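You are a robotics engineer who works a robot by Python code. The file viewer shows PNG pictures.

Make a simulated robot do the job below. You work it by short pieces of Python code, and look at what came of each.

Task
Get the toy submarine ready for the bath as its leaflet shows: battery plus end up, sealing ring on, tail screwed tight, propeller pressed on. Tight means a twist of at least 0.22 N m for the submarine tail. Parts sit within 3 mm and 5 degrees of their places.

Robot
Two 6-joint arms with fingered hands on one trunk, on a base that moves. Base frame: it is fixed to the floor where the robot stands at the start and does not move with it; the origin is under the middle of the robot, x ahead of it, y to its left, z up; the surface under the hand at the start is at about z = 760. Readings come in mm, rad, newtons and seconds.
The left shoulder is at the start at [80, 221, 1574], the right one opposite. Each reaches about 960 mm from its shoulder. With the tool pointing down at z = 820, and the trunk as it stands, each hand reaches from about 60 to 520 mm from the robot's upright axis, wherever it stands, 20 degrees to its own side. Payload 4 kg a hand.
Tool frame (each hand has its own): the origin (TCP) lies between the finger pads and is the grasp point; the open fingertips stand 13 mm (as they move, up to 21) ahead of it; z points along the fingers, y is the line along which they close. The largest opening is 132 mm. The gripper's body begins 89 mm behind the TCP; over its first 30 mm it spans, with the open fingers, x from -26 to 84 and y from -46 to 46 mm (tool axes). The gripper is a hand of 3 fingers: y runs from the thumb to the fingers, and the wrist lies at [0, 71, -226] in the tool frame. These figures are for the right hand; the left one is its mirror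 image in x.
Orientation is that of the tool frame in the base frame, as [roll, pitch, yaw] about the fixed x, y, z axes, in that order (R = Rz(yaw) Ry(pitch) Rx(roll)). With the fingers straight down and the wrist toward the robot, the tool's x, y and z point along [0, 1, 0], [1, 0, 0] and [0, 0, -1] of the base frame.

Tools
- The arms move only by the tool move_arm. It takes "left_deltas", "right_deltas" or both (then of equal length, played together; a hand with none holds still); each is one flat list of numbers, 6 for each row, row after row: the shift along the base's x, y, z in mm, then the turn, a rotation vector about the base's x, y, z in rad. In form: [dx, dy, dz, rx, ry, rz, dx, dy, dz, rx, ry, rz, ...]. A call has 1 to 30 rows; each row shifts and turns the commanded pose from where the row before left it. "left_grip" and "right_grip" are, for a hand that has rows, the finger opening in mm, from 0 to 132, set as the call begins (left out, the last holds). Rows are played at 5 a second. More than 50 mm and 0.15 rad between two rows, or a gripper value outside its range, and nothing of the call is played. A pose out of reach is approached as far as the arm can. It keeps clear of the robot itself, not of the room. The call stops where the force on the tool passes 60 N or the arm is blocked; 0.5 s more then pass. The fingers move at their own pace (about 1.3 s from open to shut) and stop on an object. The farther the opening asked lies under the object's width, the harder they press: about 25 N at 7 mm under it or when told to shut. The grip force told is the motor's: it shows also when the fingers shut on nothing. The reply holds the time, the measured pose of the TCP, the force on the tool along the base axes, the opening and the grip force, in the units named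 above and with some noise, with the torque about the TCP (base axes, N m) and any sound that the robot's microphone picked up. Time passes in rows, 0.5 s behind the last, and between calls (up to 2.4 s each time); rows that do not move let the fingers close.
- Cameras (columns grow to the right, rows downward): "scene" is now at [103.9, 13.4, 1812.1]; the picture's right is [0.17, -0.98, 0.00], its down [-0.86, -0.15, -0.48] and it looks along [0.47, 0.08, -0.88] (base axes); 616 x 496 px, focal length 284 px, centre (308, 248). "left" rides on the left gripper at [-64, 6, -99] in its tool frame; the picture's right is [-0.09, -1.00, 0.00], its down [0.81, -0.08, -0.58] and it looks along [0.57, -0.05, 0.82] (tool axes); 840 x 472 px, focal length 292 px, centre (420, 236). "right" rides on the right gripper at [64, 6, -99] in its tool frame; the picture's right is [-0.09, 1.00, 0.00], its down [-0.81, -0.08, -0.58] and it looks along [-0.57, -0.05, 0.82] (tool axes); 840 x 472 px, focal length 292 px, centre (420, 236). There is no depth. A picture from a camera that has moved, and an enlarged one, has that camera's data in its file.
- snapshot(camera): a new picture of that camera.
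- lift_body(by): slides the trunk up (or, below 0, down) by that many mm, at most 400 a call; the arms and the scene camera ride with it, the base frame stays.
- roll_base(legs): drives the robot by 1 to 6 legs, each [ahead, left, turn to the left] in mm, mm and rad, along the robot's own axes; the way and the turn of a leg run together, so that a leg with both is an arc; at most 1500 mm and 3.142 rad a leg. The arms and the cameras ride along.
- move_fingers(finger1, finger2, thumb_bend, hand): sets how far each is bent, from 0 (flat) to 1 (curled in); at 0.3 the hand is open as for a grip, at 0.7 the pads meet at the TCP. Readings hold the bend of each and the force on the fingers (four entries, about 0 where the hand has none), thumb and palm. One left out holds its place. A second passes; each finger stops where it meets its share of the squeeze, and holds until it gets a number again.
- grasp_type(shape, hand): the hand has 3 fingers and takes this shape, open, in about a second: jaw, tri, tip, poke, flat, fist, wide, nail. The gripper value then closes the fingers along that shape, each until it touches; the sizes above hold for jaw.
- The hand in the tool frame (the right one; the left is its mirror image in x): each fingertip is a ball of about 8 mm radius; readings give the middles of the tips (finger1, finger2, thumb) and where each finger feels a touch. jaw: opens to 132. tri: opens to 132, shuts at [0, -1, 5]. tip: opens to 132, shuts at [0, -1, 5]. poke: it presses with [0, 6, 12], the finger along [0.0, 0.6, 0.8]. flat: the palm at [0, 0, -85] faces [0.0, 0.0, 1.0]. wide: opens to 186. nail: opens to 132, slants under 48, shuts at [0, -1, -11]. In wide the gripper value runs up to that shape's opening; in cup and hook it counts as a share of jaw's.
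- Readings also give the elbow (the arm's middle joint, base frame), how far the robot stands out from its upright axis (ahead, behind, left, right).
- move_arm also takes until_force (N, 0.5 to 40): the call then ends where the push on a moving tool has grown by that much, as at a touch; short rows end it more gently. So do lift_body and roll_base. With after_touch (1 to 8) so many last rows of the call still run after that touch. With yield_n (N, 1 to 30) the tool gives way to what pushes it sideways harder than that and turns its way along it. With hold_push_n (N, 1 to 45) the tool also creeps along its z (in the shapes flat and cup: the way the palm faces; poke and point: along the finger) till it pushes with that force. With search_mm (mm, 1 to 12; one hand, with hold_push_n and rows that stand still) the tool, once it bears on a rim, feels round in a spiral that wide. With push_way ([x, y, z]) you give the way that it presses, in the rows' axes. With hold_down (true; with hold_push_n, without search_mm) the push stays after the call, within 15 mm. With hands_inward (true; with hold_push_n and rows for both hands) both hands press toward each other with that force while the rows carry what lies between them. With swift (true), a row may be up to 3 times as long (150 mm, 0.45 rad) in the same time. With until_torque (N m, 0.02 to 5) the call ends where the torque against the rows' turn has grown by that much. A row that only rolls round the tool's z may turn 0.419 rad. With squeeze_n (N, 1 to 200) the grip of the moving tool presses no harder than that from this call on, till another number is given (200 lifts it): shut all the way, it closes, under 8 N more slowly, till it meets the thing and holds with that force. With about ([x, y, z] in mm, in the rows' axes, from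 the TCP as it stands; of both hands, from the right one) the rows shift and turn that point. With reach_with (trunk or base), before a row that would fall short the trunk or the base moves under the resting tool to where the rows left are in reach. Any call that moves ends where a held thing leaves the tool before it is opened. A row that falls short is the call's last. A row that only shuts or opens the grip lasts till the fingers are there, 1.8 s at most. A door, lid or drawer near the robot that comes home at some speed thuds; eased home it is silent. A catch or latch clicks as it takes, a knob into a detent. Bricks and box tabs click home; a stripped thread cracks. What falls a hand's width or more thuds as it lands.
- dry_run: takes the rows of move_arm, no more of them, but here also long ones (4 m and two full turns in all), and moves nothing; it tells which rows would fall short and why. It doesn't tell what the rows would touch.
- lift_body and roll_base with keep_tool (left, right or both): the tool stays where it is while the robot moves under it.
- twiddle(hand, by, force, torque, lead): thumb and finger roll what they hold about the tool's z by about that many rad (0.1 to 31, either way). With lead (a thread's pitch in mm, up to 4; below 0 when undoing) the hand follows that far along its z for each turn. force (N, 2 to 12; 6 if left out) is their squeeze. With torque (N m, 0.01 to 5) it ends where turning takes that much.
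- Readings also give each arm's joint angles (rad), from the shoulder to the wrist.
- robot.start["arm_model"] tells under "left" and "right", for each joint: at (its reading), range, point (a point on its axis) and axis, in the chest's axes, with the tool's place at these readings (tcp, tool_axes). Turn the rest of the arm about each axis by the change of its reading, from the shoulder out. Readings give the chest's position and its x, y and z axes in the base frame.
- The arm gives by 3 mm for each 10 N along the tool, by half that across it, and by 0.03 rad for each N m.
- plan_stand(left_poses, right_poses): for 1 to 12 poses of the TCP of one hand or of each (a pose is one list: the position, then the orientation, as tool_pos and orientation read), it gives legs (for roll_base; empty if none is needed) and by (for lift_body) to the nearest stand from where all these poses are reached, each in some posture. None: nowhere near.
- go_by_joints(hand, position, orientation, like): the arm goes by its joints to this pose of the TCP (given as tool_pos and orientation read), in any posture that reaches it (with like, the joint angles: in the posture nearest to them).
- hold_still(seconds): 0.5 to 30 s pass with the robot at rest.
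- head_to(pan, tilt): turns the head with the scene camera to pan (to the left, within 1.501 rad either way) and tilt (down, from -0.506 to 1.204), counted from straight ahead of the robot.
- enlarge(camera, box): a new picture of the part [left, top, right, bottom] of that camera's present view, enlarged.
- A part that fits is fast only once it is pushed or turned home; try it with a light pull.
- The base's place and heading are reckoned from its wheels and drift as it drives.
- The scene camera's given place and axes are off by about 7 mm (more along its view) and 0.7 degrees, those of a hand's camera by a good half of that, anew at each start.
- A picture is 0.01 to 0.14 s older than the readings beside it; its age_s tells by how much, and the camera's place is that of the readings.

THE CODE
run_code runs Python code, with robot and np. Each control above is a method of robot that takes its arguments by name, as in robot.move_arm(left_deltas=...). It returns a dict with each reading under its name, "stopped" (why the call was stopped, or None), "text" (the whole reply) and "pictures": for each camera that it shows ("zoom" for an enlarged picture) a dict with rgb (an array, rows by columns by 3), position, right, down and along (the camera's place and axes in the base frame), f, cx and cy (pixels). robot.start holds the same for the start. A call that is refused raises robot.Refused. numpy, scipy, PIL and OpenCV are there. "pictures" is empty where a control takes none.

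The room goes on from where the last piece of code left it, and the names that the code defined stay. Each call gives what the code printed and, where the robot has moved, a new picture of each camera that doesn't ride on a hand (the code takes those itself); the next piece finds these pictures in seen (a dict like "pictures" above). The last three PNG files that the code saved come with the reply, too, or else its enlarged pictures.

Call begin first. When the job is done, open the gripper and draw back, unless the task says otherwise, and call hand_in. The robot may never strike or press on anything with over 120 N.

Request:
begin()

```text
The code runs in /workdir/runs/start0.
time: 0.0
left_tool_pos: [441.7, 592.2, 985.8]
left_orientation: [3.14, 0.0, 1.569]
left_wrist_force: [-0.8, -0.3, 0.1]
left_ft_torque: [-0.02, 0.02, 0.01]
left_width: 132.0
left_finger_force: 0.1
left_shape: jaw
left_bend: [0.3, 0.3, 0.3]
left_finger forces: [0.1, 0.0, 0.0, 0.1, 0.0, 0.0]
left_fingertips: [[-11.5, 73.7, 5.4], [12.0, 73.5, 4.9], [-0.6, -74.8, 4.3]]
left_joint angles: [0.714, 0.553, 0.0, 0.948, -0.485, -2.014, -0.81]
left_elbow: [251.6, 370.7, 1273.5]
right_tool_pos: [617.4, -303.5, 986.8]
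right_orientation: [-3.138, 0.0, 1.571]
right_wrist_force: [-0.6, 0.4, 0.1]
right_ft_torque: [-0.01, 0.05, 0.01]
right_width: 131.8
right_finger_force: 0.0
right_shape: jaw
right_bend: [0.3, 0.3, 0.3]
right_finger forces: [0.0, 0.0, 0.0, 0.1, 0.0, 0.0]
right_fingertips: [[12.1, 73.7, 5.2], [-12.1, 74.1, 4.7], [0.2, -75.7, 3.9]]
right_joint angles: [0.14, 0.768, 0.0, 0.564, -0.099, -2.023, -0.15]
right_elbow: [362.8, -261.0, 1333.4]
trunk travel left (down, up): [-827.0, 13.0]
robot x, y, heading: [1.8, -1.8, -0.002]
stands out: [748.0, 290.0, 650.0, 349.0]
chest position: [5.2, 1.0, 1574.1]
chest axes: [[1.0, 0.0, -0.0032], [0.0, 1.0, -0.0008], [0.0032, 0.0008, 1.0]]
head pan, tilt: [0.175, 1.068]
at 0 s; pictures: scene
```

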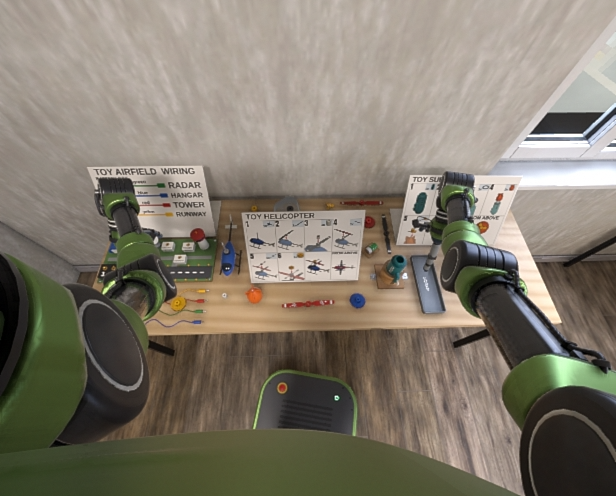

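```python
from PIL import Image
import json
print({k:v for k,v in robot.start.items() if k not in('pictures','text')})
def save(p,name):
    Image.fromarray(np.asarray(p['rgb']).astype(np.uint8)).save(name)
r=robot.enlarge(camera='scene',box=[350,160,550,320]); save(r['pictures']['zoom'],'a.png')
r=robot.snapshot(camera='right'); print(r['pictures'].keys()); save(r['pictures']['right'],'b.png')
print({k:v for k,v in r['pictures']['right'].items() if k!='rgb'})
```

```text
{'stopped': None, 'time': 0.0, 'left_tool_pos': [441.7, 592.2, 985.8], 'left_orientation': [3.14, 0.0, 1.569], 'left_wrist_force': [-0.8, -0.3, 0.1], 'left_ft_torque': [-0.02, 0.02, 0.01], 'left_width': 132.0, 'left_finger_force': 0.1, 'left_shape': 'jaw', 'left_bend': [0.3, 0.3, 0.3], 'left_finger forces': [0.1, 0.0, 0.0, 0.1, 0.0, 0.0], 'left_fingertips': [[-11.5, 73.7, 5.4], [12.0, 73.5, 4.9], [-0.6, -74.8, 4.3]], 'left_joint angles': [0.714, 0.553, 0.0, 0.948, -0.485, -2.014, -0.81], 'left_elbow': [251.6, 370.7, 1273.5], 'right_tool_pos': [617.4, -303.5, 986.8], 'right_orientation': [-3.138, 0.0, 1.571], 'right_wrist_force': [-0.6, 0.4, 0.1], 'right_ft_torque': [-0.01, 0.05, 0.01], 'right_width': 131.8, 'right_finger_force': 0.0, 'right_shape': 'jaw', 'right_bend': [0.3, 0.3, 0.3], 'right_finger forces': [0.0, 0.0, 0.0, 0.1, 0.0, 0.0], 'right_fingertips': [[12.1, 73.7, 5.2], [-12.1, 74.1, 4.7], [0.2, -75.7, 3.9]], 'right_joint angles': [0.14, 0.768, 0.0, 0.564, -0.099, -2.023, -0.15], 'right_elbow': [362.8, -261.0, 1333.4], 'trunk travel left (down, up)': [-827.0, 13.0], 'robot x, y, heading': [1.8, -1.8, -0.002], 'stands out': [748.0, 290.0, 650.0, 349.0], 'chest position': [5.2, 1.0, 1574.1], 'chest axes': [[1.0, 0.0, -0.0032], [0.0, 1.0, -0.0008], [0.0032, 0.0008, 1.0]], 'head pan, tilt': [0.175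, 1.068], 'arm_model': {'left': {'at': [0.71367, 0.55327, 0.0, 0.94841, -0.48468, -2.01428, -0.80966], 'range': [[-1.8675, 1.8675], [-1.15192, 2.16421], [0.0, 0.0], [0.03491, 2.56563], [-2.86234, 2.86234], [-2.00713, 2.00713], [-3.00197, 3.00197]], 'point': [[74.7, 219.6, 104.2], [75.0, 219.6, 0.5], [120.0, 258.4, -95.0], [249.3, 370.0, -297.9], [330.0, 439.8, -343.0], [505.4, 591.7, -358.4], [460.8, 591.8, -412.3]], 'axis': [[-0.0032, -0.0008, 1.0], [0.6546, -0.756, 0.0015], [0.0, 0.0, 0.0], [0.6546, -0.756, 0.0015], [-0.7544, -0.6531, 0.0663], [0.5563, -0.6896, -0.4636], [0.6384, -0.0024, 0.7697]], 'slides': [False, False, False, False, False, False, False], 'tcp': [436.0, 592.2, -584.4], 'tool_axes': [[0.0014, 1.0, 0.002], [1.0, -0.0014, 0.0057], [0.0057, 0.002, -1.0]]}, 'right': {'at': [0.13928, 0.76864, 0.0, 0.56409, -0.09913, -2.02231, -0.15045], 'range': [[-1.8675, 1.8675], [-1.15192, 2.16421], [0.0, 0.0], [0.03491, 2.56563], [-2.86234, 2.86234], [-2.00713, 2.00713], [-3.00197, 3.00197]], 'point': [[74.7, -222.1, 103.8], [75.0, -222.0, 0.2], [152.7, -232.8, -80.4], [360.9, -261.8, -242.1], [457.6, -275.3, -304.5], [681.6, -306.6, -358.6], [636.9, -306.6, -412.5]], 'axis': [[0.0032, 0.0008, -1.0], [-0.1388, -0.9903, -0.0012], [0.0, 0.0, 0.0], [-0.1388, -0.9903, -0.0012], [0.9631, -0.1348, -0.2328], [-0.1154, -0.9888, 0.095], [-0.6389, 0.0006, -0.7693]], 'slides': [False, False, False, False, False, False, False], 'tcp': [612.0, -306.5, -584.6], 'tool_axes': [[0.0, 1.0, 0.0008], [1.0, 0.0, 0.0051], [0.0051, 0.0008, -1.0]]}}}
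dict_keys(['right'])
{'position': array([ 624.6, -242.1, 1084.7]), 'right': array([ 9.955e-01, -9.440e-02, -6.000e-04]), 'down': array([-0.0768, -0.8137,  0.5761]), 'along': array([-0.0549, -0.5736, -0.8174]), 'f': 292.4, 'cx': 420.0, 'cy': 236.0, 'age_s': 0.05}
at 0 s; pictures: a.png, b.png
```

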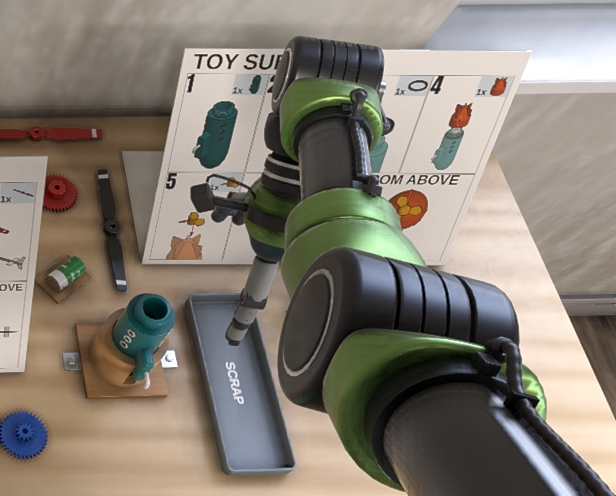

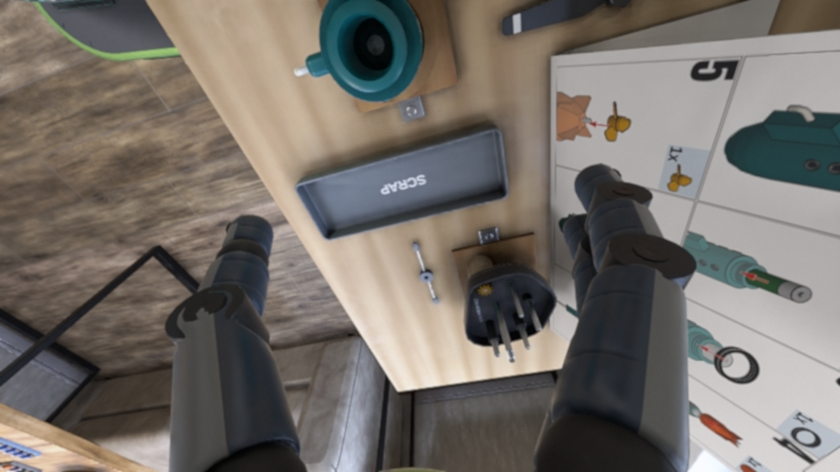

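```python
from scipy.spatial.transform import Rotation as Rot
S={'r':robot.start}
def upd(r):
    S['r']=r; return r
def pose(h='right'):
    r=S['r']; return np.array(r[h+'_tool_pos']), Rot.from_euler('xyz',r[h+'_orientation'])
def brief(r,h='right'):
    print('t',r['time'],'stopped',r['stopped'],h,r[h+'_tool_pos'],r[h+'_orientation'],'F',r[h+'_wrist_force'],'T',r[h+'_ft_torque'],'w',r[h+'_width'],'ff',r[h+'_finger_force'])
def rows_to(p0,R0,p1,R1,step=40,astep=0.12):
    d=np.array(p1,float)-p0; rv=(R1*R0.inv()).as_rotvec()
    n=int(max(1,np.ceil(np.linalg.norm(d)/step),np.ceil(np.linalg.norm(rv)/astep)))
    return [list(d/n)+list(rv/n)]*n
def goto(p,R=None,h='right',step=40,astep=0.12,**kw):
    p0,R0=pose(h)
    if R is None: R=R0
    rows=rows_to(p0,R0,p,R,step,astep)
    while rows:
        part,rows=rows[:30],rows[30:]
        r=upd(robot.move_arm(**{h+'_deltas':[float(x) for row in part for x in row]},**kw))
        if r['stopped']: break
    brief(r,h); return r
DOWN=Rot.from_matrix(np.array([[0,1,0],[1,0,0],[0,0,-1]]).T)
r=goto([400,-560,1050],DOWN)
print(r['text'])
r=robot.enlarge(camera='scene',box=[380,160,540,290]); save(r['pictures']['zoom'],'a.png')
r=robot.enlarge(camera='scene',box=[340,220,540,340]); save(r['pictures']['zoom'],'b.png')
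```

```text
t 0.7 stopped None right [617.9, -307.3, 987.2] [-3.136, 0.001, 1.571] F [-0.6, 0.5, 0.5] T [-0.03, 0.01, 0.01] w 131.8 ff 0.0
time: 0.7
left_tool_pos: [442.2, 591.8, 985.6]
left_orientation: [-3.141, 0.0, 1.569]
left_wrist_force: [0.4, -0.3, 0.1]
left_ft_torque: [-0.02, 0.03, -0.01]
left_width: 132.0
left_finger_force: 0.1
left_shape: jaw
left_bend: [0.3, 0.3, 0.3]
left_finger forces: [0.0, 0.0, 0.0, 0.0, 0.0, 0.1]
left_fingertips: [[-11.5, 73.7, 5.4], [12.0, 73.5, 4.9], [-0.6, -74.8, 4.3]]
left_joint angles: [0.712, 0.555, 0.0, 0.944, -0.483, -2.014, -0.808]
left_elbow: [254.3, 369.1, 1275.3]
right_tool_pos: [617.9, -307.3, 987.2]
right_orientation: [-3.136, 0.001, 1.571]
right_wrist_force: [-0.6, 0.5, 0.5]
right_ft_torque: [-0.03, 0.01, 0.01]
right_width: 131.8
right_finger_force: 0.0
right_shape: jaw
right_bend: [0.3, 0.3, 0.3]
right_finger forces: [0.0, 0.1, 0.1, 0.0, 0.0, 0.0]
right_fingertips: [[12.1, 73.7, 5.2], [-12.1, 74.1, 4.7], [0.2, -75.7, 3.9]]
right_joint angles: [0.141, 0.768, 0.0, 0.564, -0.101, -2.023, -0.154]
right_elbow: [363.9, -263.0, 1330.5]
right hand out of reach, approached as far as the arm can: row 1 (row 1: joint 5 at its end (1 is at the shoulder); short by 36.0 mm and 0.0 rad)
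right joints allow a turn about the tool's z of: [3.142, -2.793]
trunk travel left (down, up): [-827.0, 13.0]
robot x, y, heading: [1.8, -1.8, -0.002]
stands out: [748.0, 290.0, 650.0, 351.0]
chest position: [5.2, 0.9, 1574.1]
chest axes: [[1.0, 0.0, -0.0032], [0.0, 1.0, -0.0007], [0.0032, 0.0007, 1.0]]
head pan, tilt: [0.175, 1.068]
at 1 s; pictures: scene, a.png, b.png
```

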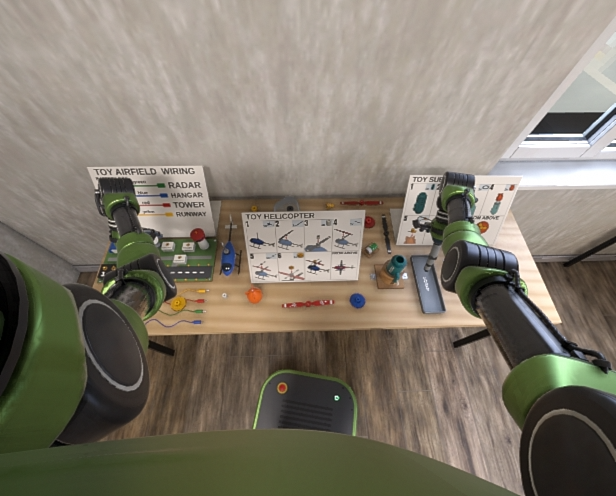

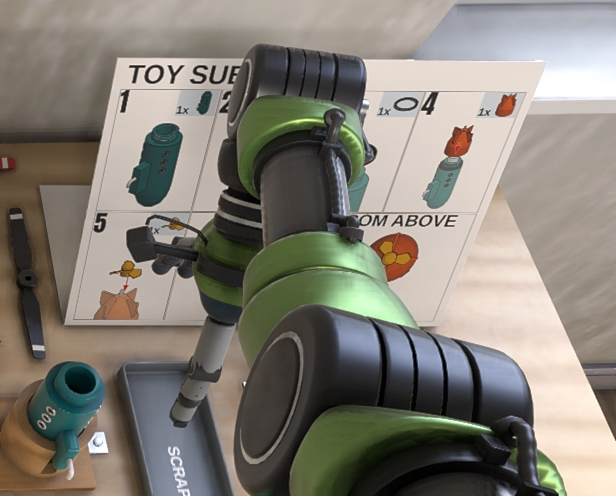

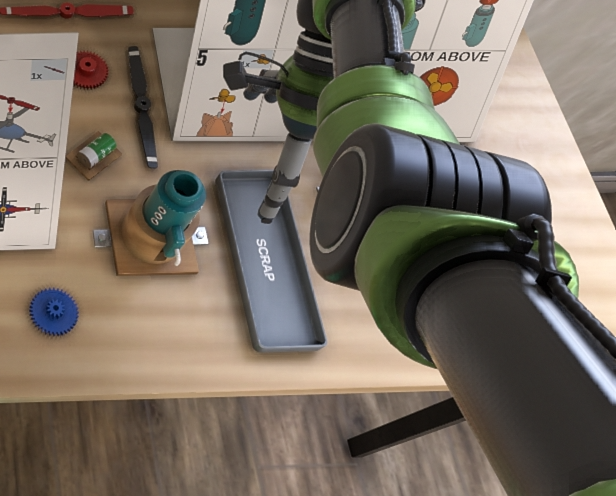

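```python
AM=robot.start['arm_model']
def fk_chest(q,h='right'):
    m=AM[h]; R=np.eye(3); t=np.zeros(3); pts=[]
    for i in range(7):
        a=np.array(m['axis'][i]); p=np.array(m['point'][i])
        pts.append(R@p+t)
        if np.linalg.norm(a)<0.5: continue
        Ri=Rot.from_rotvec(a/np.linalg.norm(a)*(q[i]-m['at'][i])).as_matrix()
        t=R@(p-Ri@p)+t; R=R@Ri
    return R@np.array(m['tcp'])+t, R@np.array(m['tool_axes']).T, pts
def chest():
    r=S['r']; return np.array(r['chest position']), np.array(r['chest axes']).T
def fk(q,h='right',ch=None):
    c,A=ch if ch is not None else chest()
    p,R,pts=fk_chest(q,h); return A@p+c, A@R, [A@x+c for x in pts]
from scipy.optimize import least_squares
def ik(p,R,h='right',q0=None,ch=None):
    m=AM[h]; idx=[0,1,3,4,5,6]
    lo=np.array([m['range'][i][0] for i in idx]); hi=np.array([m['range'][i][1] for i in idx])
    if q0 is None: q0=S['r'][h+'_joint angles']
    x0=np.clip(np.array(q0)[idx],lo+1e-3,hi-1e-3)
    Rm=R.as_matrix()
    def f(x):
        q=np.zeros(7); q[idx]=x
        pp,RR,_=fk(q,h,ch)
        return np.r_[pp-p, 300*Rot.from_matrix(RR@Rm.T).as_rotvec()]
    s=least_squares(f,x0,bounds=(lo,hi))
    q=np.zeros(7); q[idx]=s.x
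    return q,np.linalg.norm(s.fun)
def Ryaw(a): return Rot.from_rotvec([0,0,a])*DOWN
np.set_printoptions(precision=3,suppress=True,linewidth=160)
print(fk(S['r']['right_joint angles'])[:2])
for p in ([617,-305,987],[550,-500,987],[550,-200,900],[550,-200,1000]):
  for a in np.radians([-180,-135,-90,-45,0,45,90,135,180]):
    q0=np.array(S['r']['right_joint angles'])
    # continuation
    for b in np.linspace(0,a,8): q0,e=ik(np.array(p),Ryaw(b),q0=q0)
    print(p,round(np.degrees(a)),q0,round(e,1))
```

```text
(array([ 614.569, -306.964,  987.453]), array([[-0.001,  1.   ,  0.   ],
       [ 1.   ,  0.001,  0.001],
       [ 0.001,  0.   , -1.   ]]))
[617, -305, 987] -180 [ 0.178  0.25   0.     1.409  0.138 -0.973  2.926] 0.0
[617, -305, 987] -135 [ 0.268  0.342  0.     1.278  0.621 -1.288  2.012] 0.0
[617, -305, 987] -90 [ 0.28   0.519  0.     1.002  0.674 -1.711  1.322] 0.0
[617, -305, 987] -45 [ 0.224  0.71   0.     0.67   0.38  -1.971  0.603] 0.0
[617, -305, 987] 0 [ 0.137  0.786  0.     0.529 -0.097 -2.006 -0.146] 0.0
[617, -305, 987] 45 [ 0.058  0.638  0.     0.8   -0.532 -1.899 -0.897] 0.0
[617, -305, 987] 90 [ 0.024  0.443  0.     1.124 -0.698 -1.552 -1.587] 0.0
[617, -305, 987] 135 [ 0.07   0.291  0.     1.351 -0.486 -1.127 -2.331] 0.0
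[617, -305, 987] 180 [ 0.06   0.237  0.     1.402 -0.155 -0.928 -3.002] 63.7
[550, -500, 987] -180 [ 0.61   0.288  0.     1.356  0.43  -1.082  2.438] 0.0
[550, -500, 987] -135 [ 0.665  0.431  0.     1.143  0.694 -1.496  1.666] 0.0
[550, -500, 987] -90 [ 0.64   0.628  0.     0.817  0.568 -1.86   0.98 ] 0.0
[550, -500, 987] -45 [ 0.564  0.801  0.     0.499  0.154 -1.982  0.233] 0.0
[550, -500, 987] 0 [ 0.476  0.749  0.     0.598 -0.325 -1.968 -0.506] 0.0
[550, -500, 987] 45 [ 0.415  0.554  0.     0.944 -0.655 -1.748 -1.236] 0.0
[550, -500, 987] 90 [ 0.417  0.369  0.     1.238 -0.649 -1.336 -1.921] 0.0
[550, -500, 987] 135 [ 0.499  0.263  0.     1.391 -0.219 -0.987 -2.798] 0.0
[550, -500, 987] 180 [ 0.32   0.212  0.     1.35  -0.286 -0.802 -3.002] 156.3
[550, -200, 900] -180 [ 0.018  0.067  0.     1.379  0.133 -0.744  3.002] 28.7
[550, -200, 900] -135 [ 0.069  0.131  0.     1.31   0.602 -1.027  2.078] 0.0
[550, -200, 900] -90 [ 0.105  0.289  0.     1.098  0.696 -1.497  1.372] 0.0
[550, -200, 900] -45 [ 0.056  0.466  0.     0.826  0.458 -1.823  0.724] 0.0
[550, -200, 900] 0 [-0.039  0.562  0.     0.663  0.027 -1.923  0.039] 0.0
[550, -200, 900] 45 [-0.136  0.483  0.     0.798 -0.416 -1.846 -0.646] 0.0
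[550, -200, 900] 90 [-0.193  0.309  0.     1.068 -0.683 -1.545 -1.299] 0.0
[550, -200, 900] 135 [-0.168  0.145  0.     1.292 -0.636 -1.081 -1.984] 0.0
[550, -200, 900] 180 [-0.074  0.07   0.     1.383 -0.103 -0.757 -3.002] 8.5
[550, -200, 1000] -180 [ 0.03   0.041  0.     1.7    0.125 -1.038  3.002] 36.3
[550, -200, 1000] -135 [ 0.069  0.105  0.     1.635  0.53  -1.28   2.253] 0.0
[550, -200, 1000] -90 [ 0.105  0.247  0.     1.451  0.705 -1.736  1.573] 0.0
[550, -200, 1000] -45 [ 0.04   0.399  0.     1.169  0.515 -2.007  0.89 ] 32.4
[550, -200, 1000] 0 [-0.039  0.796  0.     0.423  0.028 -2.007  0.042] 59.4
[550, -200, 1000] 45 [-0.118  0.427  0.     1.105 -0.468 -2.007 -0.797] 41.0
[550, -200, 1000] 90 [-0.193  0.264  0.     1.427 -0.702 -1.787 -1.5  ] 0.0
[550, -200, 1000] 135 [-0.168  0.119  0.     1.618 -0.57  -1.328 -2.165] 0.0
[550, -200, 1000] 180 [-0.086  0.047  0.     1.7   -0.104 -1.051 -3.002] 14.6
at 1 s; pictures: none, as the robot has not moved
```

```python
def check(p1,R1,h='right',n=10,p0=None,R0=None,q0=None,verbose=True):
    if p0 is None: p0,R0=pose(h)
    q=np.array(S['r'][h+'_joint angles']) if q0 is None else q0
    rv=(R1*R0.inv()).as_rotvec(); es=[]
    for s in np.linspace(0,1,n+1)[1:]:
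        q,e=ik(p0+s*(np.array(p1)-p0),Rot.from_rotvec(rv*s)*R0,h,q); es.append(round(e,1))
    if verbose: print('err',es,'q',q)
    return q,max(es)
check([610,-320,985],Ryaw(-1.57))
r=goto([610,-320,985],Ryaw(-1.57))
check([350,-640,1000],Ryaw(-2.4))
r=goto([350,-640,1000],Ryaw(-2.4))
r=robot.enlarge(camera='scene',box=[390,165,530,260]); save(r['pictures']['zoom'],'a.png')
r=robot.enlarge(camera='scene',box=[340,220,540,340]); save(r['pictures']['zoom'],'b.png')
```

```text
err [np.float64(0.0), np.float64(0.0), np.float64(0.0), np.float64(0.0), np.float64(0.0), np.float64(0.0), np.float64(0.0), np.float64(0.0), np.float64(0.0), np.float64(0.0)] q [ 0.31   0.512  0.     1.008  0.668 -1.729  1.298]
t 4.7 stopped None right [607.1, -320.1, 984.0] [3.14, -0.003, 0.0] F [-0.5, 1.0, 0.1] T [0.02, -0.01, -0.04] w 131.8 ff 0.0
err [np.float64(0.0), np.float64(0.0), np.float64(0.0), np.float64(0.0), np.float64(0.0), np.float64(0.0), np.float64(0.0), np.float64(0.0), np.float64(0.0), np.float64(0.0)] q [ 1.132  0.373  0.     1.267  0.685 -1.818  1.381]
t 8.2 stopped None right [348.4, -639.7, 1000.5] [3.138, -0.002, -0.83] F [0.2, 0.8, -0.3] T [-0.01, -0.01, 0.0] w 131.8 ff 0.0
at 8 s; pictures: scene, a.png, b.png
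```

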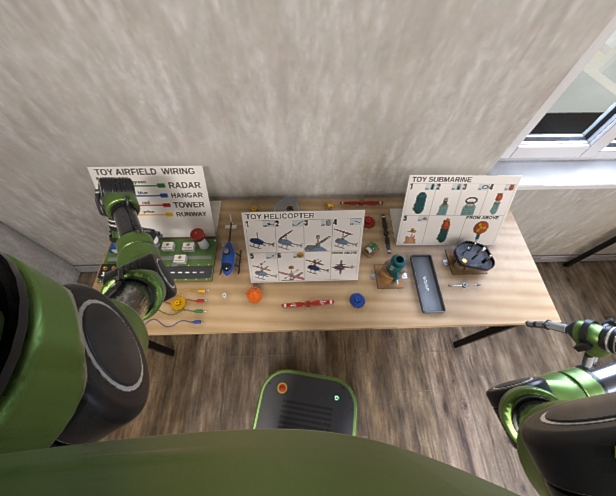

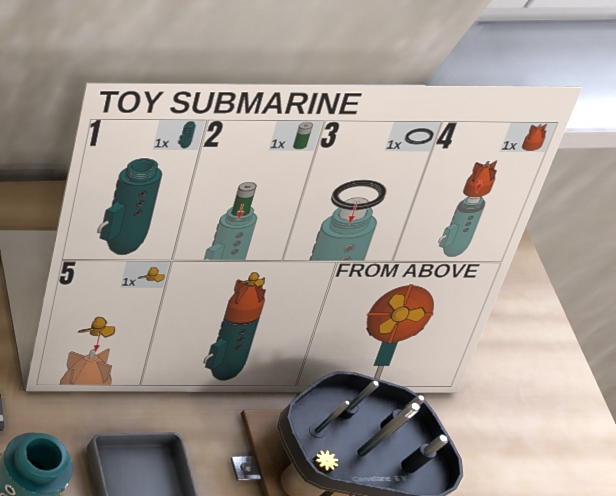

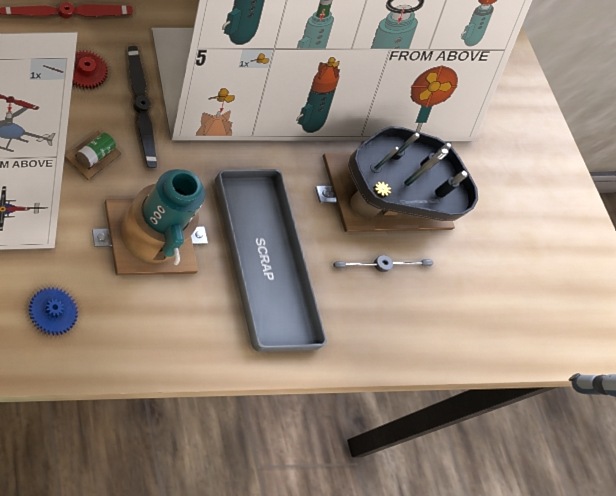

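```python
Z={}
def zoom(cam,box,name):
    r=robot.enlarge(camera=cam,box=box); p=r['pictures']['zoom']; Z[name]=p; save(p,name+'.png'); return p
zoom('scene',[200,250,310,338],'a')
zoom('scene',[220,180,330,268],'b')
zoom('scene',[315,185,425,273],'c')
```

```text
at 8 s; pictures: a.png, b.png, c.png
```

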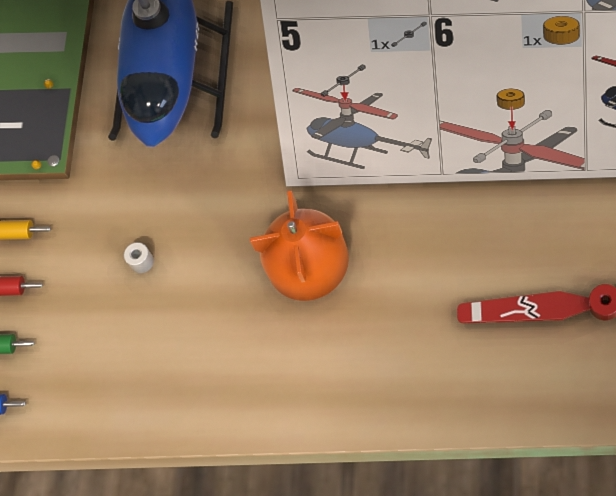

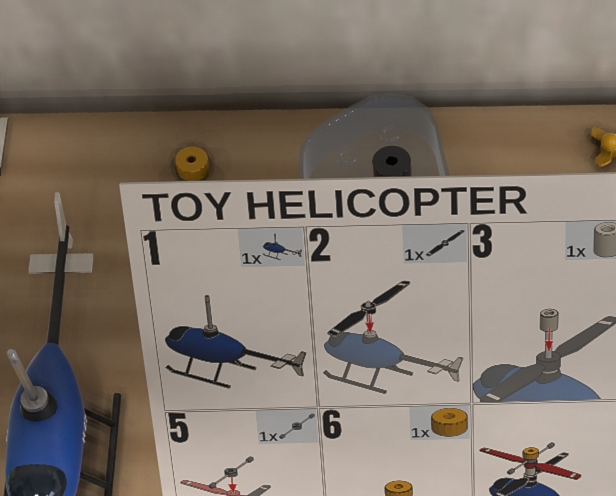

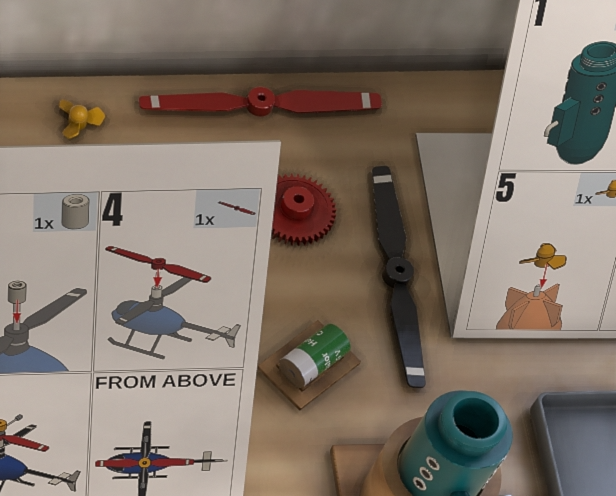

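```python
def ray(p,u,v):
    d=np.array(p['along'])+(u-p['cx'])/p['f']*np.array(p['right'])+(v-p['cy'])/p['f']*np.array(p['down'])
    return np.array(p['position']),d/np.linalg.norm(d)
def onz(p,u,v,z):
    o,d=ray(p,u,v); return o+d*(z-o[2])/d[2]
def proj(p,X):
    d=np.array(X)-p['position']; z=d@p['along']
    return np.array([p['cx']+p['f']*(d@p['right'])/z, p['cy']+p['f']*(d@p['down'])/z])
def tri(obs):
    A=np.zeros((3,3)); b=np.zeros(3); rs=[]
    for p,u,v in obs:
        o,d=ray(p,u,v); M=np.eye(3)-np.outer(d,d); A+=M; b+=M@o; rs.append((o,M))
    X=np.linalg.solve(A,b); return X,[round(float(np.linalg.norm(M@(X-o))),2) for o,M in rs]
print('tail',onz(Z['a'],305,258,765))
print('prop',onz(Z['c'],80,120,765))
print('batt',onz(Z['c'],314,357,780))
print('hull',onz(Z['c'],475,415,880))
print('heli leaflet bottom',onz(Z['a'],287,185,760), 'top', onz(Z['b'],120,183,900),onz(Z['c'],280,142,900))
print('back edge',onz(Z['c'],280,72,760),'front edge',onz(Z['a'],300,455,760))
check([430,620,985],Ryaw(1.57),'left')
r=goto([430,620,985],Ryaw(1.57),'left')
check([250,780,1000],Ryaw(2.4),'left')
r=goto([250,780,1000],Ryaw(2.4),'left')
zoom('scene',[80,160,240,260],'a')
zoom('scene',[70,230,230,350],'b')
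```

```text
tail [422.83  278.132 765.   ]
prop [896.321  54.065 765.   ]
batt [ 700.071 -146.826  780.   ]
hull [ 617.1   -238.127  880.   ]
heli leaflet bottom [474.298 306.095 760.   ] top [703.745 384.184 900.   ] [799.345 -92.837 900.   ]
back edge [ 978.3   -103.152  760.   ] front edge [294.322 247.431 760.   ]
err [np.float64(6.3), np.float64(10.4), np.float64(11.7), np.float64(11.5), np.float64(10.8), np.float64(9.8), np.float64(8.5), np.float64(6.3), np.float64(2.1), np.float64(0.0)] q [ 0.931  0.64   0.     0.785  0.431 -1.983  0.7  ]
t 9.4 stopped None left [440.7, 594.5, 985.5] [-3.138, 0.001, 1.588] F [0.1, 1.0, 0.5] T [0.0, 0.02, 0.04] w 132.0 ff 0.1
err [np.float64(9.0), np.float64(12.7), np.float64(12.2), np.float64(9.8), np.float64(6.2), np.float64(1.3), np.float64(0.0), np.float64(0.0), np.float64(0.0), np.float64(0.0)] q [ 1.379  0.8    0.     0.537  0.587 -1.721  0.996]
t 9.8 stopped None left [442.4, 595.3, 985.5] [3.138, -0.001, 1.595] F [0.0, -0.2, -0.2] T [0.0, 0.03, 0.02] w 132.0 ff 0.0
at 10 s; pictures: scene, a.png, b.png
```

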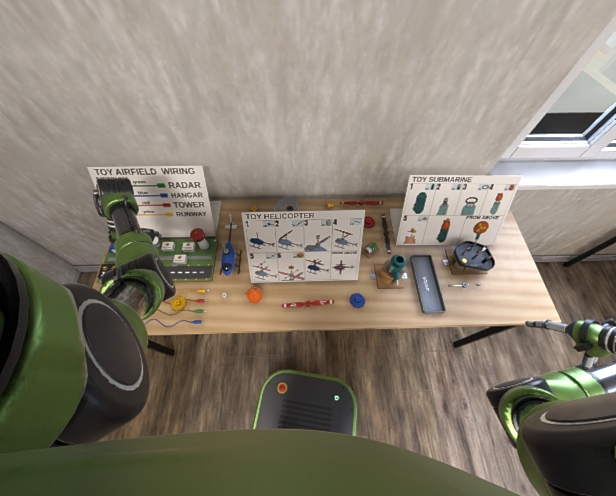

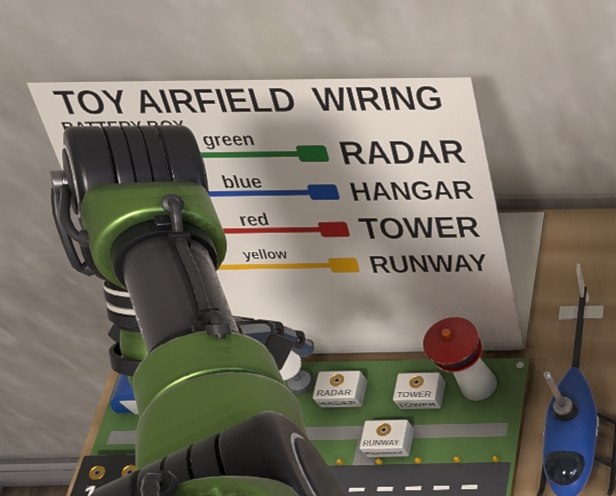

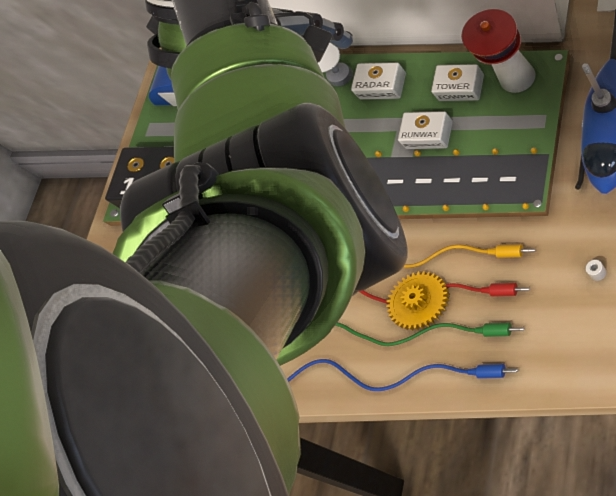

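```python
def check(p1,R1,h='right',n=10,p0=None,R0=None,q0=None,verbose=True,ch=None):
    if p0 is None: p0,R0=pose(h)
    q=np.array(S['r'][h+'_joint angles']) if q0 is None else q0
    rv=(R1*R0.inv()).as_rotvec(); es=[]
    for s in np.linspace(0,1,n+1)[1:]:
        q,e=ik(p0+s*(np.array(p1)-p0),Rot.from_rotvec(rv*s)*R0,h,q,ch); es.append(round(float(e),1))
    if verbose: print('err',es,'q',q)
    return q,max(es)
def extra(r):
    for l in r['text'].split('\n'):
        k=l.split(':')[0]
        if k.startswith(('left_','right_','time','trunk travel','robot x','stands out','chest','head pan')): continue
        print('  >',l)
def goto(p,R=None,h='right',step=40,astep=0.12,**kw):
    p0,R0=pose(h)
    if R is None: R=R0
    rows=rows_to(p0,R0,p,R,step,astep)
    while rows:
        part,rows=rows[:30],rows[30:]
        r=upd(robot.move_arm(**{h+'_deltas':[float(x) for row in part for x in row]},**kw))
        if r['stopped'] or 'out of reach' in r['text']: break
    brief(r,h); extra(r); return r
r=robot.snapshot(camera='left'); save(r['pictures']['left'],'c.png')
q,e=check([441,595,965],Ryaw(-0.5),'left')
if e<3:
    goto([441,595,965],Ryaw(-0.5),'left')
    q,e=check([250,760,985],Ryaw(-0.7),'left')
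    if e<3: goto([250,760,985],Ryaw(-0.7),'left')
zoom('scene',[80,160,240,260],'a')
zoom('scene',[70,230,230,350],'b')
```

```text
err [0.0, 0.0, 0.0, 0.0, 0.0, 0.0, 0.0, 0.0, 0.0, 0.0] q [ 0.678  0.481  0.     0.995 -0.647 -1.745 -1.205]
t 11.1 stopped None left [440.1, 593.9, 965.0] [-3.137, 0.001, 1.071] F [0.6, -0.1, -0.7] T [0.01, 0.01, -0.01] w 132.0 ff 0.0
  > left joints allow a turn about the tool's z of: [1.745, -0.873]
err [0.0, 0.0, 0.0, 0.0, 0.0, 0.0, 0.0, 0.0, 0.0, 0.0] q [ 1.145  0.467  0.     1.076 -0.683 -1.376 -1.766]
t 13.1 stopped None left [247.8, 760.7, 985.0] [3.139, 0.0, 0.869] F [0.2, -0.7, 0.2] T [-0.02, -0.01, 0.0] w 132.0 ff 0.1
  > left joints allow a turn about the tool's z of: [1.047, -1.222]
at 13 s; pictures: scene, c.png, a.png, b.png
```

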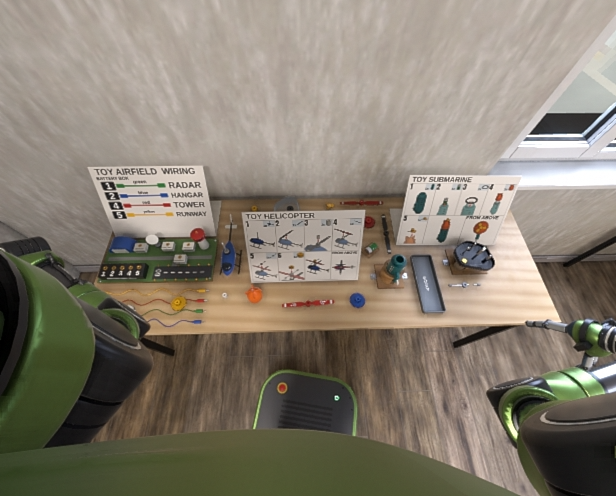

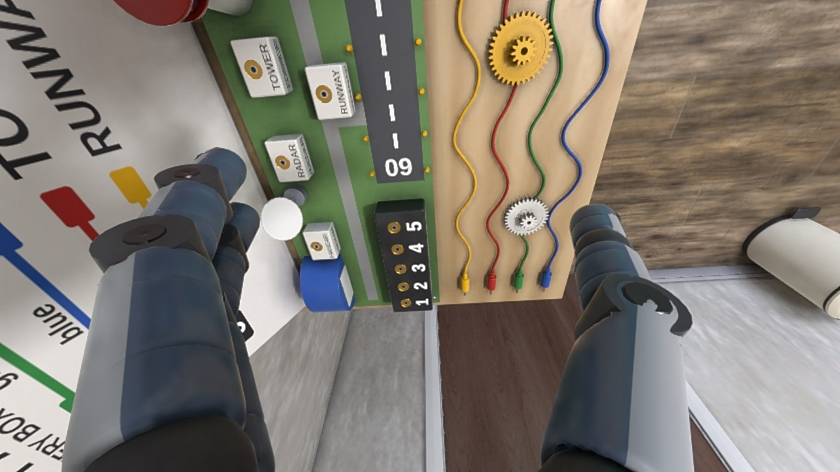

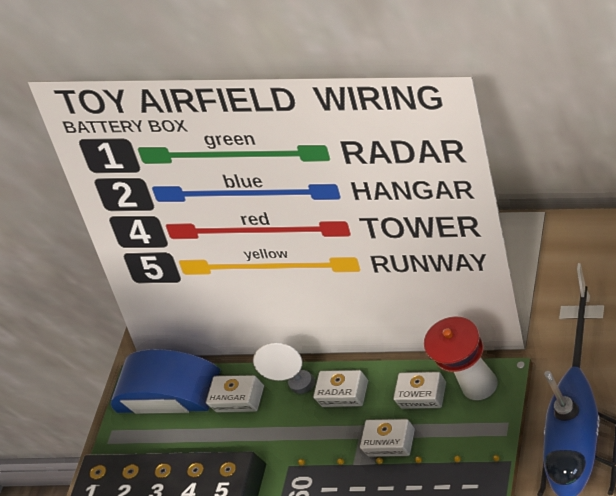

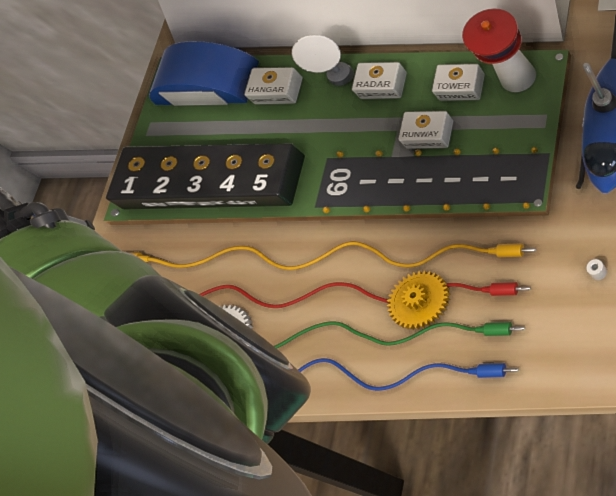

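```python
sc0=seen['scene']
for uv in [(150,337),(300,331),(560,323),(215,199),(400,194),(512,212)]: print(uv,onz(sc0,*uv,760))
P={}
def snap(cam,name):
    r=robot.snapshot(camera=cam); p=r['pictures'][cam]; P[name]=p; save(p,name+'.png'); return p
q,e=check([560,-330,1090],Ryaw(-2.2))
if e<2:
    goto([560,-330,1090],Ryaw(-2.2)); snap('right','v1')
    q,e=check([760,-120,1100],Ryaw(-1.9))
```

```text
(150, 337) [207.939 609.834 760.   ]
(300, 331) [323.065  81.504 760.   ]
(560, 323) [ 518.824 -857.739  760.   ]
(215, 199) [848.038 585.111 760.   ]
(400, 194) [1028.502 -263.48   760.   ]
(512, 212) [1012.043 -766.115  760.   ]
err [0.0, 0.0, 0.0, 0.0, 0.0, 0.0, 0.0, 0.0, 0.0, 0.0] q [ 0.361  0.277  0.     1.674  0.674 -1.698  2.017]
t 15.7 stopped None right [557.4, -328.6, 1089.4] [3.14, 0.004, -0.63] F [0.1, -0.1, 0.0] T [-0.02, 0.0, 0.01] w 131.8 ff 0.0
  > right joints allow a turn about the tool's z of: [1.047, -0.524]
err [0.0, 0.0, 0.0, 0.0, 0.0, 0.0, 0.0, 0.0, 0.0, 0.0] q [-0.053  0.906  0.     0.633  0.667 -1.305  1.85 ]
at 16 s; pictures: scene, v1.png
```

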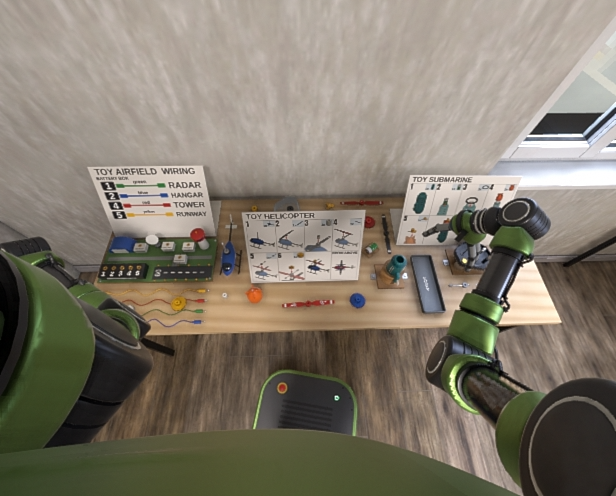

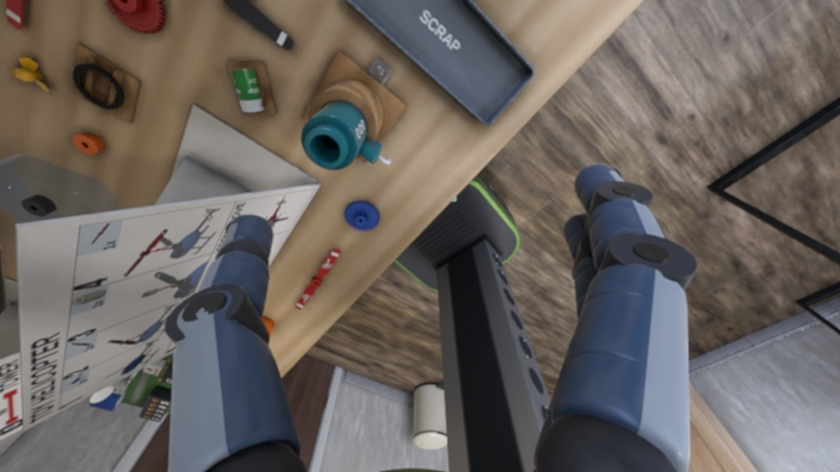

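```python
print('heli top right',tri([(P['v1'],17,224),(Z['c'],280,142)]))
print('heli bottom right',tri([(P['v1'],320,184),(sc0,358.5,280)]))
print('hull top',tri([(P['v1'],326,149),(Z['c'],475,415)]))
print('batt',tri([(P['v1'],247,90),(Z['c'],314,357)]))
print('prop',tri([(P['v1'],29,73),(Z['c'],80,118)]))
print('ring',onz(P['v1'],98,86,780))
zoom('right',[0,20,180,160],'a')
zoom('right',[200,40,400,190],'b')
```

```text
heli top right (array([ 713.455,  -79.946, 1012.581]), [0.17, 0.17])
heli bottom right (array([ 562.266, -111.997,  750.891]), [1.32, 1.32])
hull top (array([ 600.425, -234.37 ,  902.976]), [4.45, 4.45])
batt (array([ 713.358, -151.47 ,  753.894]), [1.77, 1.77])
prop (array([919.28 ,  55.485, 739.088]), [0.99, 0.99])
ring [831.493 -29.819 780.   ]
at 16 s; pictures: a.png, b.png
```

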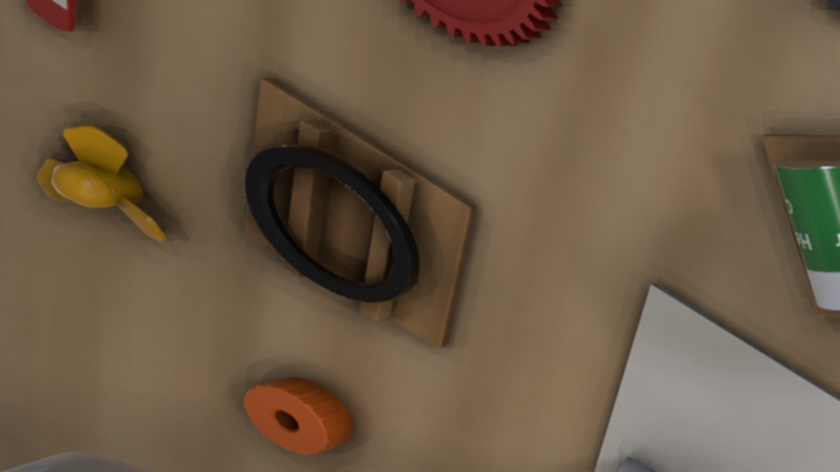

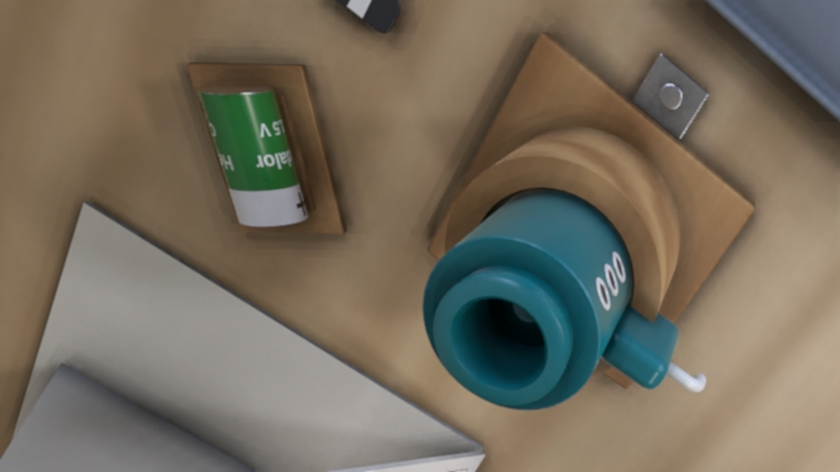

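```python
q,e=check([400,-560,1060],Ryaw(-2.4))
if e<2: goto([400,-560,1060],Ryaw(-2.4))
zoom('scene',[400,175,470,231],'a')
zoom('scene',[452,172,522,228],'b')
zoom('scene',[430,205,500,261],'c')
```

```text
err [0.0, 0.0, 0.0, 0.0, 0.0, 0.0, 0.0, 0.0, 0.0, 0.0] q [ 0.963  0.258  0.     1.608  0.732 -1.881  1.665]
t 18.4 stopped None right [402.2, -560.1, 1060.1] [-3.134, -0.003, -0.828] F [0.0, 0.1, -0.6] T [-0.01, -0.05, 0.04] w 131.8 ff 0.1
  > right joints allow a turn about the tool's z of: [1.396, -0.175]
at 18 s; pictures: scene, a.png, b.png, c.png
```

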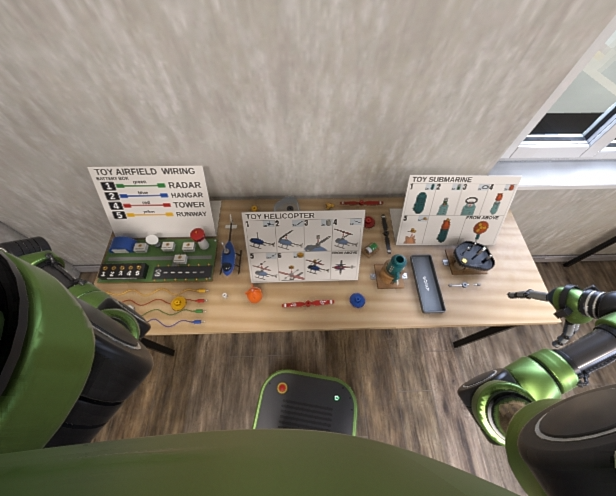

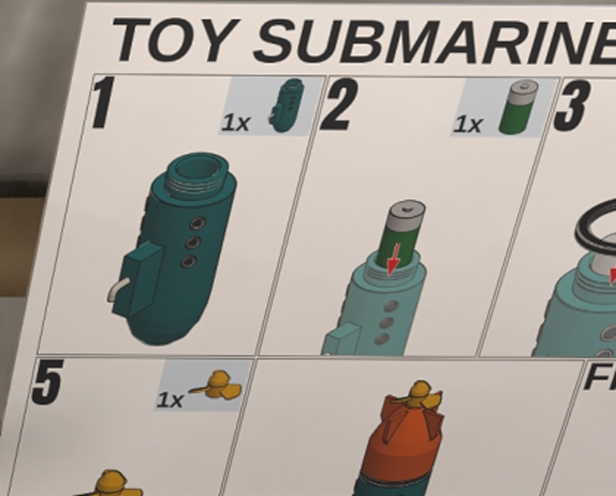

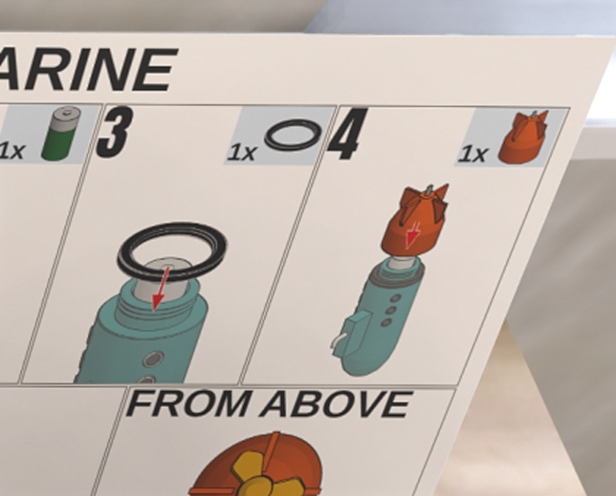

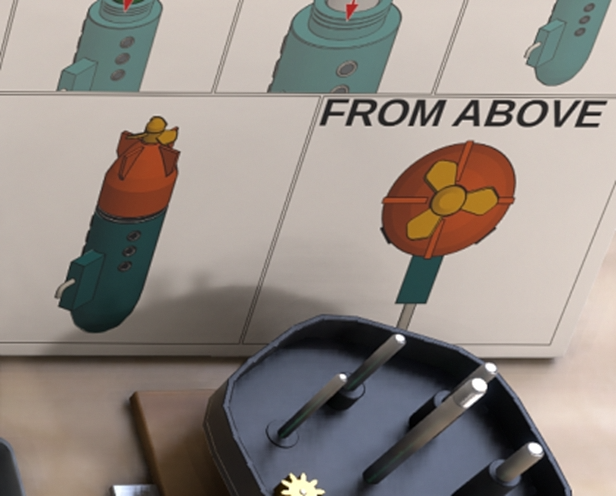

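```python
V=[]
def view(name,cam='right'):
    r=robot.snapshot(camera=cam); p=dict(r['pictures'][cam]); p['cam']=cam
    if cam+'_tool_pos' in r: upd(r)
    p['tp']=np.array(S['r'][cam+'_tool_pos']); p['tR']=Rot.from_euler('xyz',S['r'][cam+'_orientation']); p['name']=name
    P[name]=p; save(p,name+'.png'); V.append(p); return p
def safe(p,R,h='right',**kw):
    q,e=check(p,R,h,verbose=False)
    if e>1.5:
        print('NOT reachable',p,e); check(p,R,h); raise Exception('unreachable')
    return goto(p,R,h,**kw)
r=robot.snapshot(camera='right'); print(r.keys())
safe([600,-300,1100],Ryaw(-2.2)); robot.hold_still(seconds=0.5); view('w1')
safe([750,-150,1090],Ryaw(-1.6)); robot.hold_still(seconds=0.5); view('w2')
safe([780,-30,1090],Ryaw(-2.0)); robot.hold_still(seconds=0.5); view('w3')
```

```text
dict_keys(['stopped', 'text', 'taken', 'pictures'])
t 20.9 stopped None right [599.1, -299.1, 1100.1] [3.138, 0.001, -0.631] F [-0.2, 0.1, -0.1] T [-0.02, -0.01, 0.04] w 131.8 ff 0.0
  > right joints allow a turn about the tool's z of: [0.873, -0.524]
t 23.3 stopped None right [750.8, -152.4, 1090.1] [3.136, 0.002, -0.028] F [0.2, -0.5, 0.5] T [0.0, 0.0, 0.01] w 131.8 ff 0.0
  > right joints allow a turn about the tool's z of: [1.222, 0.0]
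NOT reachable [780, -30, 1090] 7.1
err [0.0, 0.0, 0.0, 0.0, 0.0, 0.6, 1.8, 3.4, 5.1, 7.1] q [-0.185  1.104  0.     0.211  0.685 -0.974  1.888]
Traceback (most recent call last):
  File "code11", line 16, in <module>
    safe([780,-30,1090],Ryaw(-2.0)); robot.hold_still(seconds=0.5); view('w3')
    ~~~~^^^^^^^^^^^^^^^^^^^^^^^^^^^
  File "code11", line 11, in safe
    print('NOT reachable',p,e); check(p,R,h); raise Exception('unreachable')
                                              ^^^^^^^^^^^^^^^^^^^^^^^^^^^^^^
Exception: unreachable
at 24 s; pictures: scene, w1.png, w2.png
```

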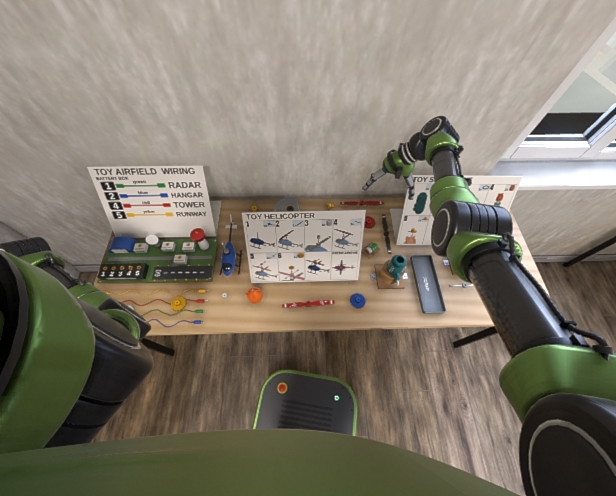

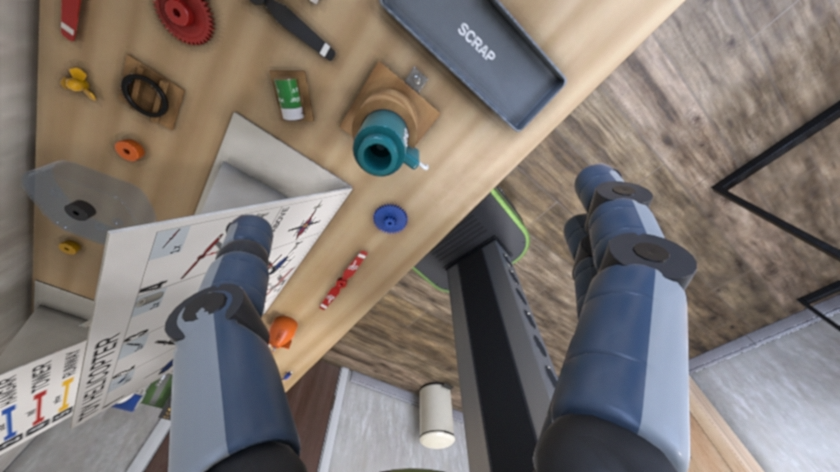

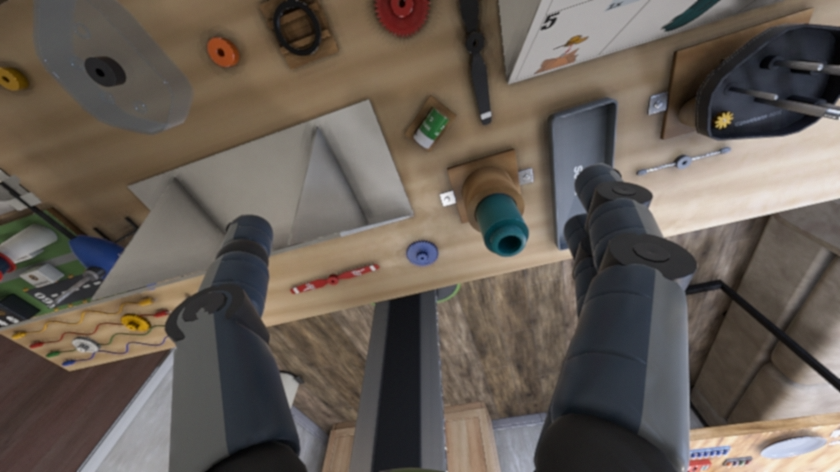

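```python
w1,w2,v1=P['w1'],P['w2'],P['v1']
L={}
L['hull']=tri([(v1,326,149),(w1,377,155),(w2,509,243)])
L['plate_back_right']=tri([(v1,193,104),(w1,234,112),(w2,370,99)])
L['plate_front_right']=tri([(v1,320,184),(w1,352,189),(w2,412,216)])
L['batt']=tri([(v1,247,90),(w1,289,99),(w2,431,129)])
L['ring']=tri([(v1,98,86),(w1,145,96),(w2,297,28)])
L['orange']=tri([(v1,86,144),(w1,127,150),(w2,221,52)])
L['heli_top_right']=tri([(v1,17,224),(w1,107,231),(sc0,365,210.3)])
L['prop']=tri([(v1,29,73),(w1,78,84),(sc0,329.3,206)])
L['blue']=tri([(v1,362,216),(w1,390,219),(w2,423,256),(sc0,357,300)])
L['sub_bot_left']=tri([(w2,509,83),(sc0,396.5,245)])
for k,v in L.items(): print(k,v)
print('sub top left',onz(sc0,409.5,175.5,1012),'sub top right',onz(sc0,521,176.5,1012),'heli top left',onz(sc0,241.5,212.5,1012))
print('air',onz(sc0,87.5,166,1012),onz(sc0,202,165.5,1012))
for uv in [(40,10),(36,150),(33,270)]: print('back edge',onz(w1,*uv,755))
for uv in [(680,0),(450,220),(290,380)]: print('front edge',onz(w1,*uv,755))
print('batt ends',onz(w2,440,113,770),onz(w2,422,143,770))
zoom('right',[370,80,570,270],'a')
```

```text
hull (array([ 597.647, -240.301,  909.115]), [0.32, 0.66, 0.47])
plate_back_right (array([748.531, -85.809, 762.982]), [0.94, 0.93, 0.04])
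plate_front_right (array([ 560.723, -117.112,  760.472]), [2.01, 0.76, 1.35])
batt (array([ 705.023, -163.524,  778.443]), [1.61, 0.27, 1.43])
ring (array([835.028, -20.95 , 771.541]), [2.0, 0.9, 1.1])
orange (array([823.793,  78.971, 769.325]), [1.43, 0.45, 1.46])
heli_top_right (array([ 712.362,  -79.509, 1012.778]), [1.3, 1.04, 0.4])
prop (array([917.14 ,  55.639, 740.24 ]), [2.5, 1.79, 0.97])
blue (array([ 475.132, -120.045,  758.447]), [3.12, 1.75, 6.87, 8.02])
sub_bot_left (array([ 745.586, -261.161,  764.418]), [7.35, 7.35])
sub top left [ 901.305 -230.39  1012.   ] sub top right [ 968.761 -639.349 1012.   ] heli top left [ 628.872  338.849 1012.   ]
air [ 735.782  978.682 1012.   ] [ 814.404  549.832 1012.   ]
back edge [961.379 -14.273 755.   ]
back edge [921.57  196.785 755.   ]
back edge [863.82  499.341 755.   ]
front edge [ 464.16 -593.71  755.  ]
front edge [ 402.28 -198.84  755.  ]
front edge [281.355 470.037 755.   ]
batt ends [ 721.016 -176.775  770.   ] [ 683.89  -147.939  770.   ]
at 24 s; pictures: a.png
```

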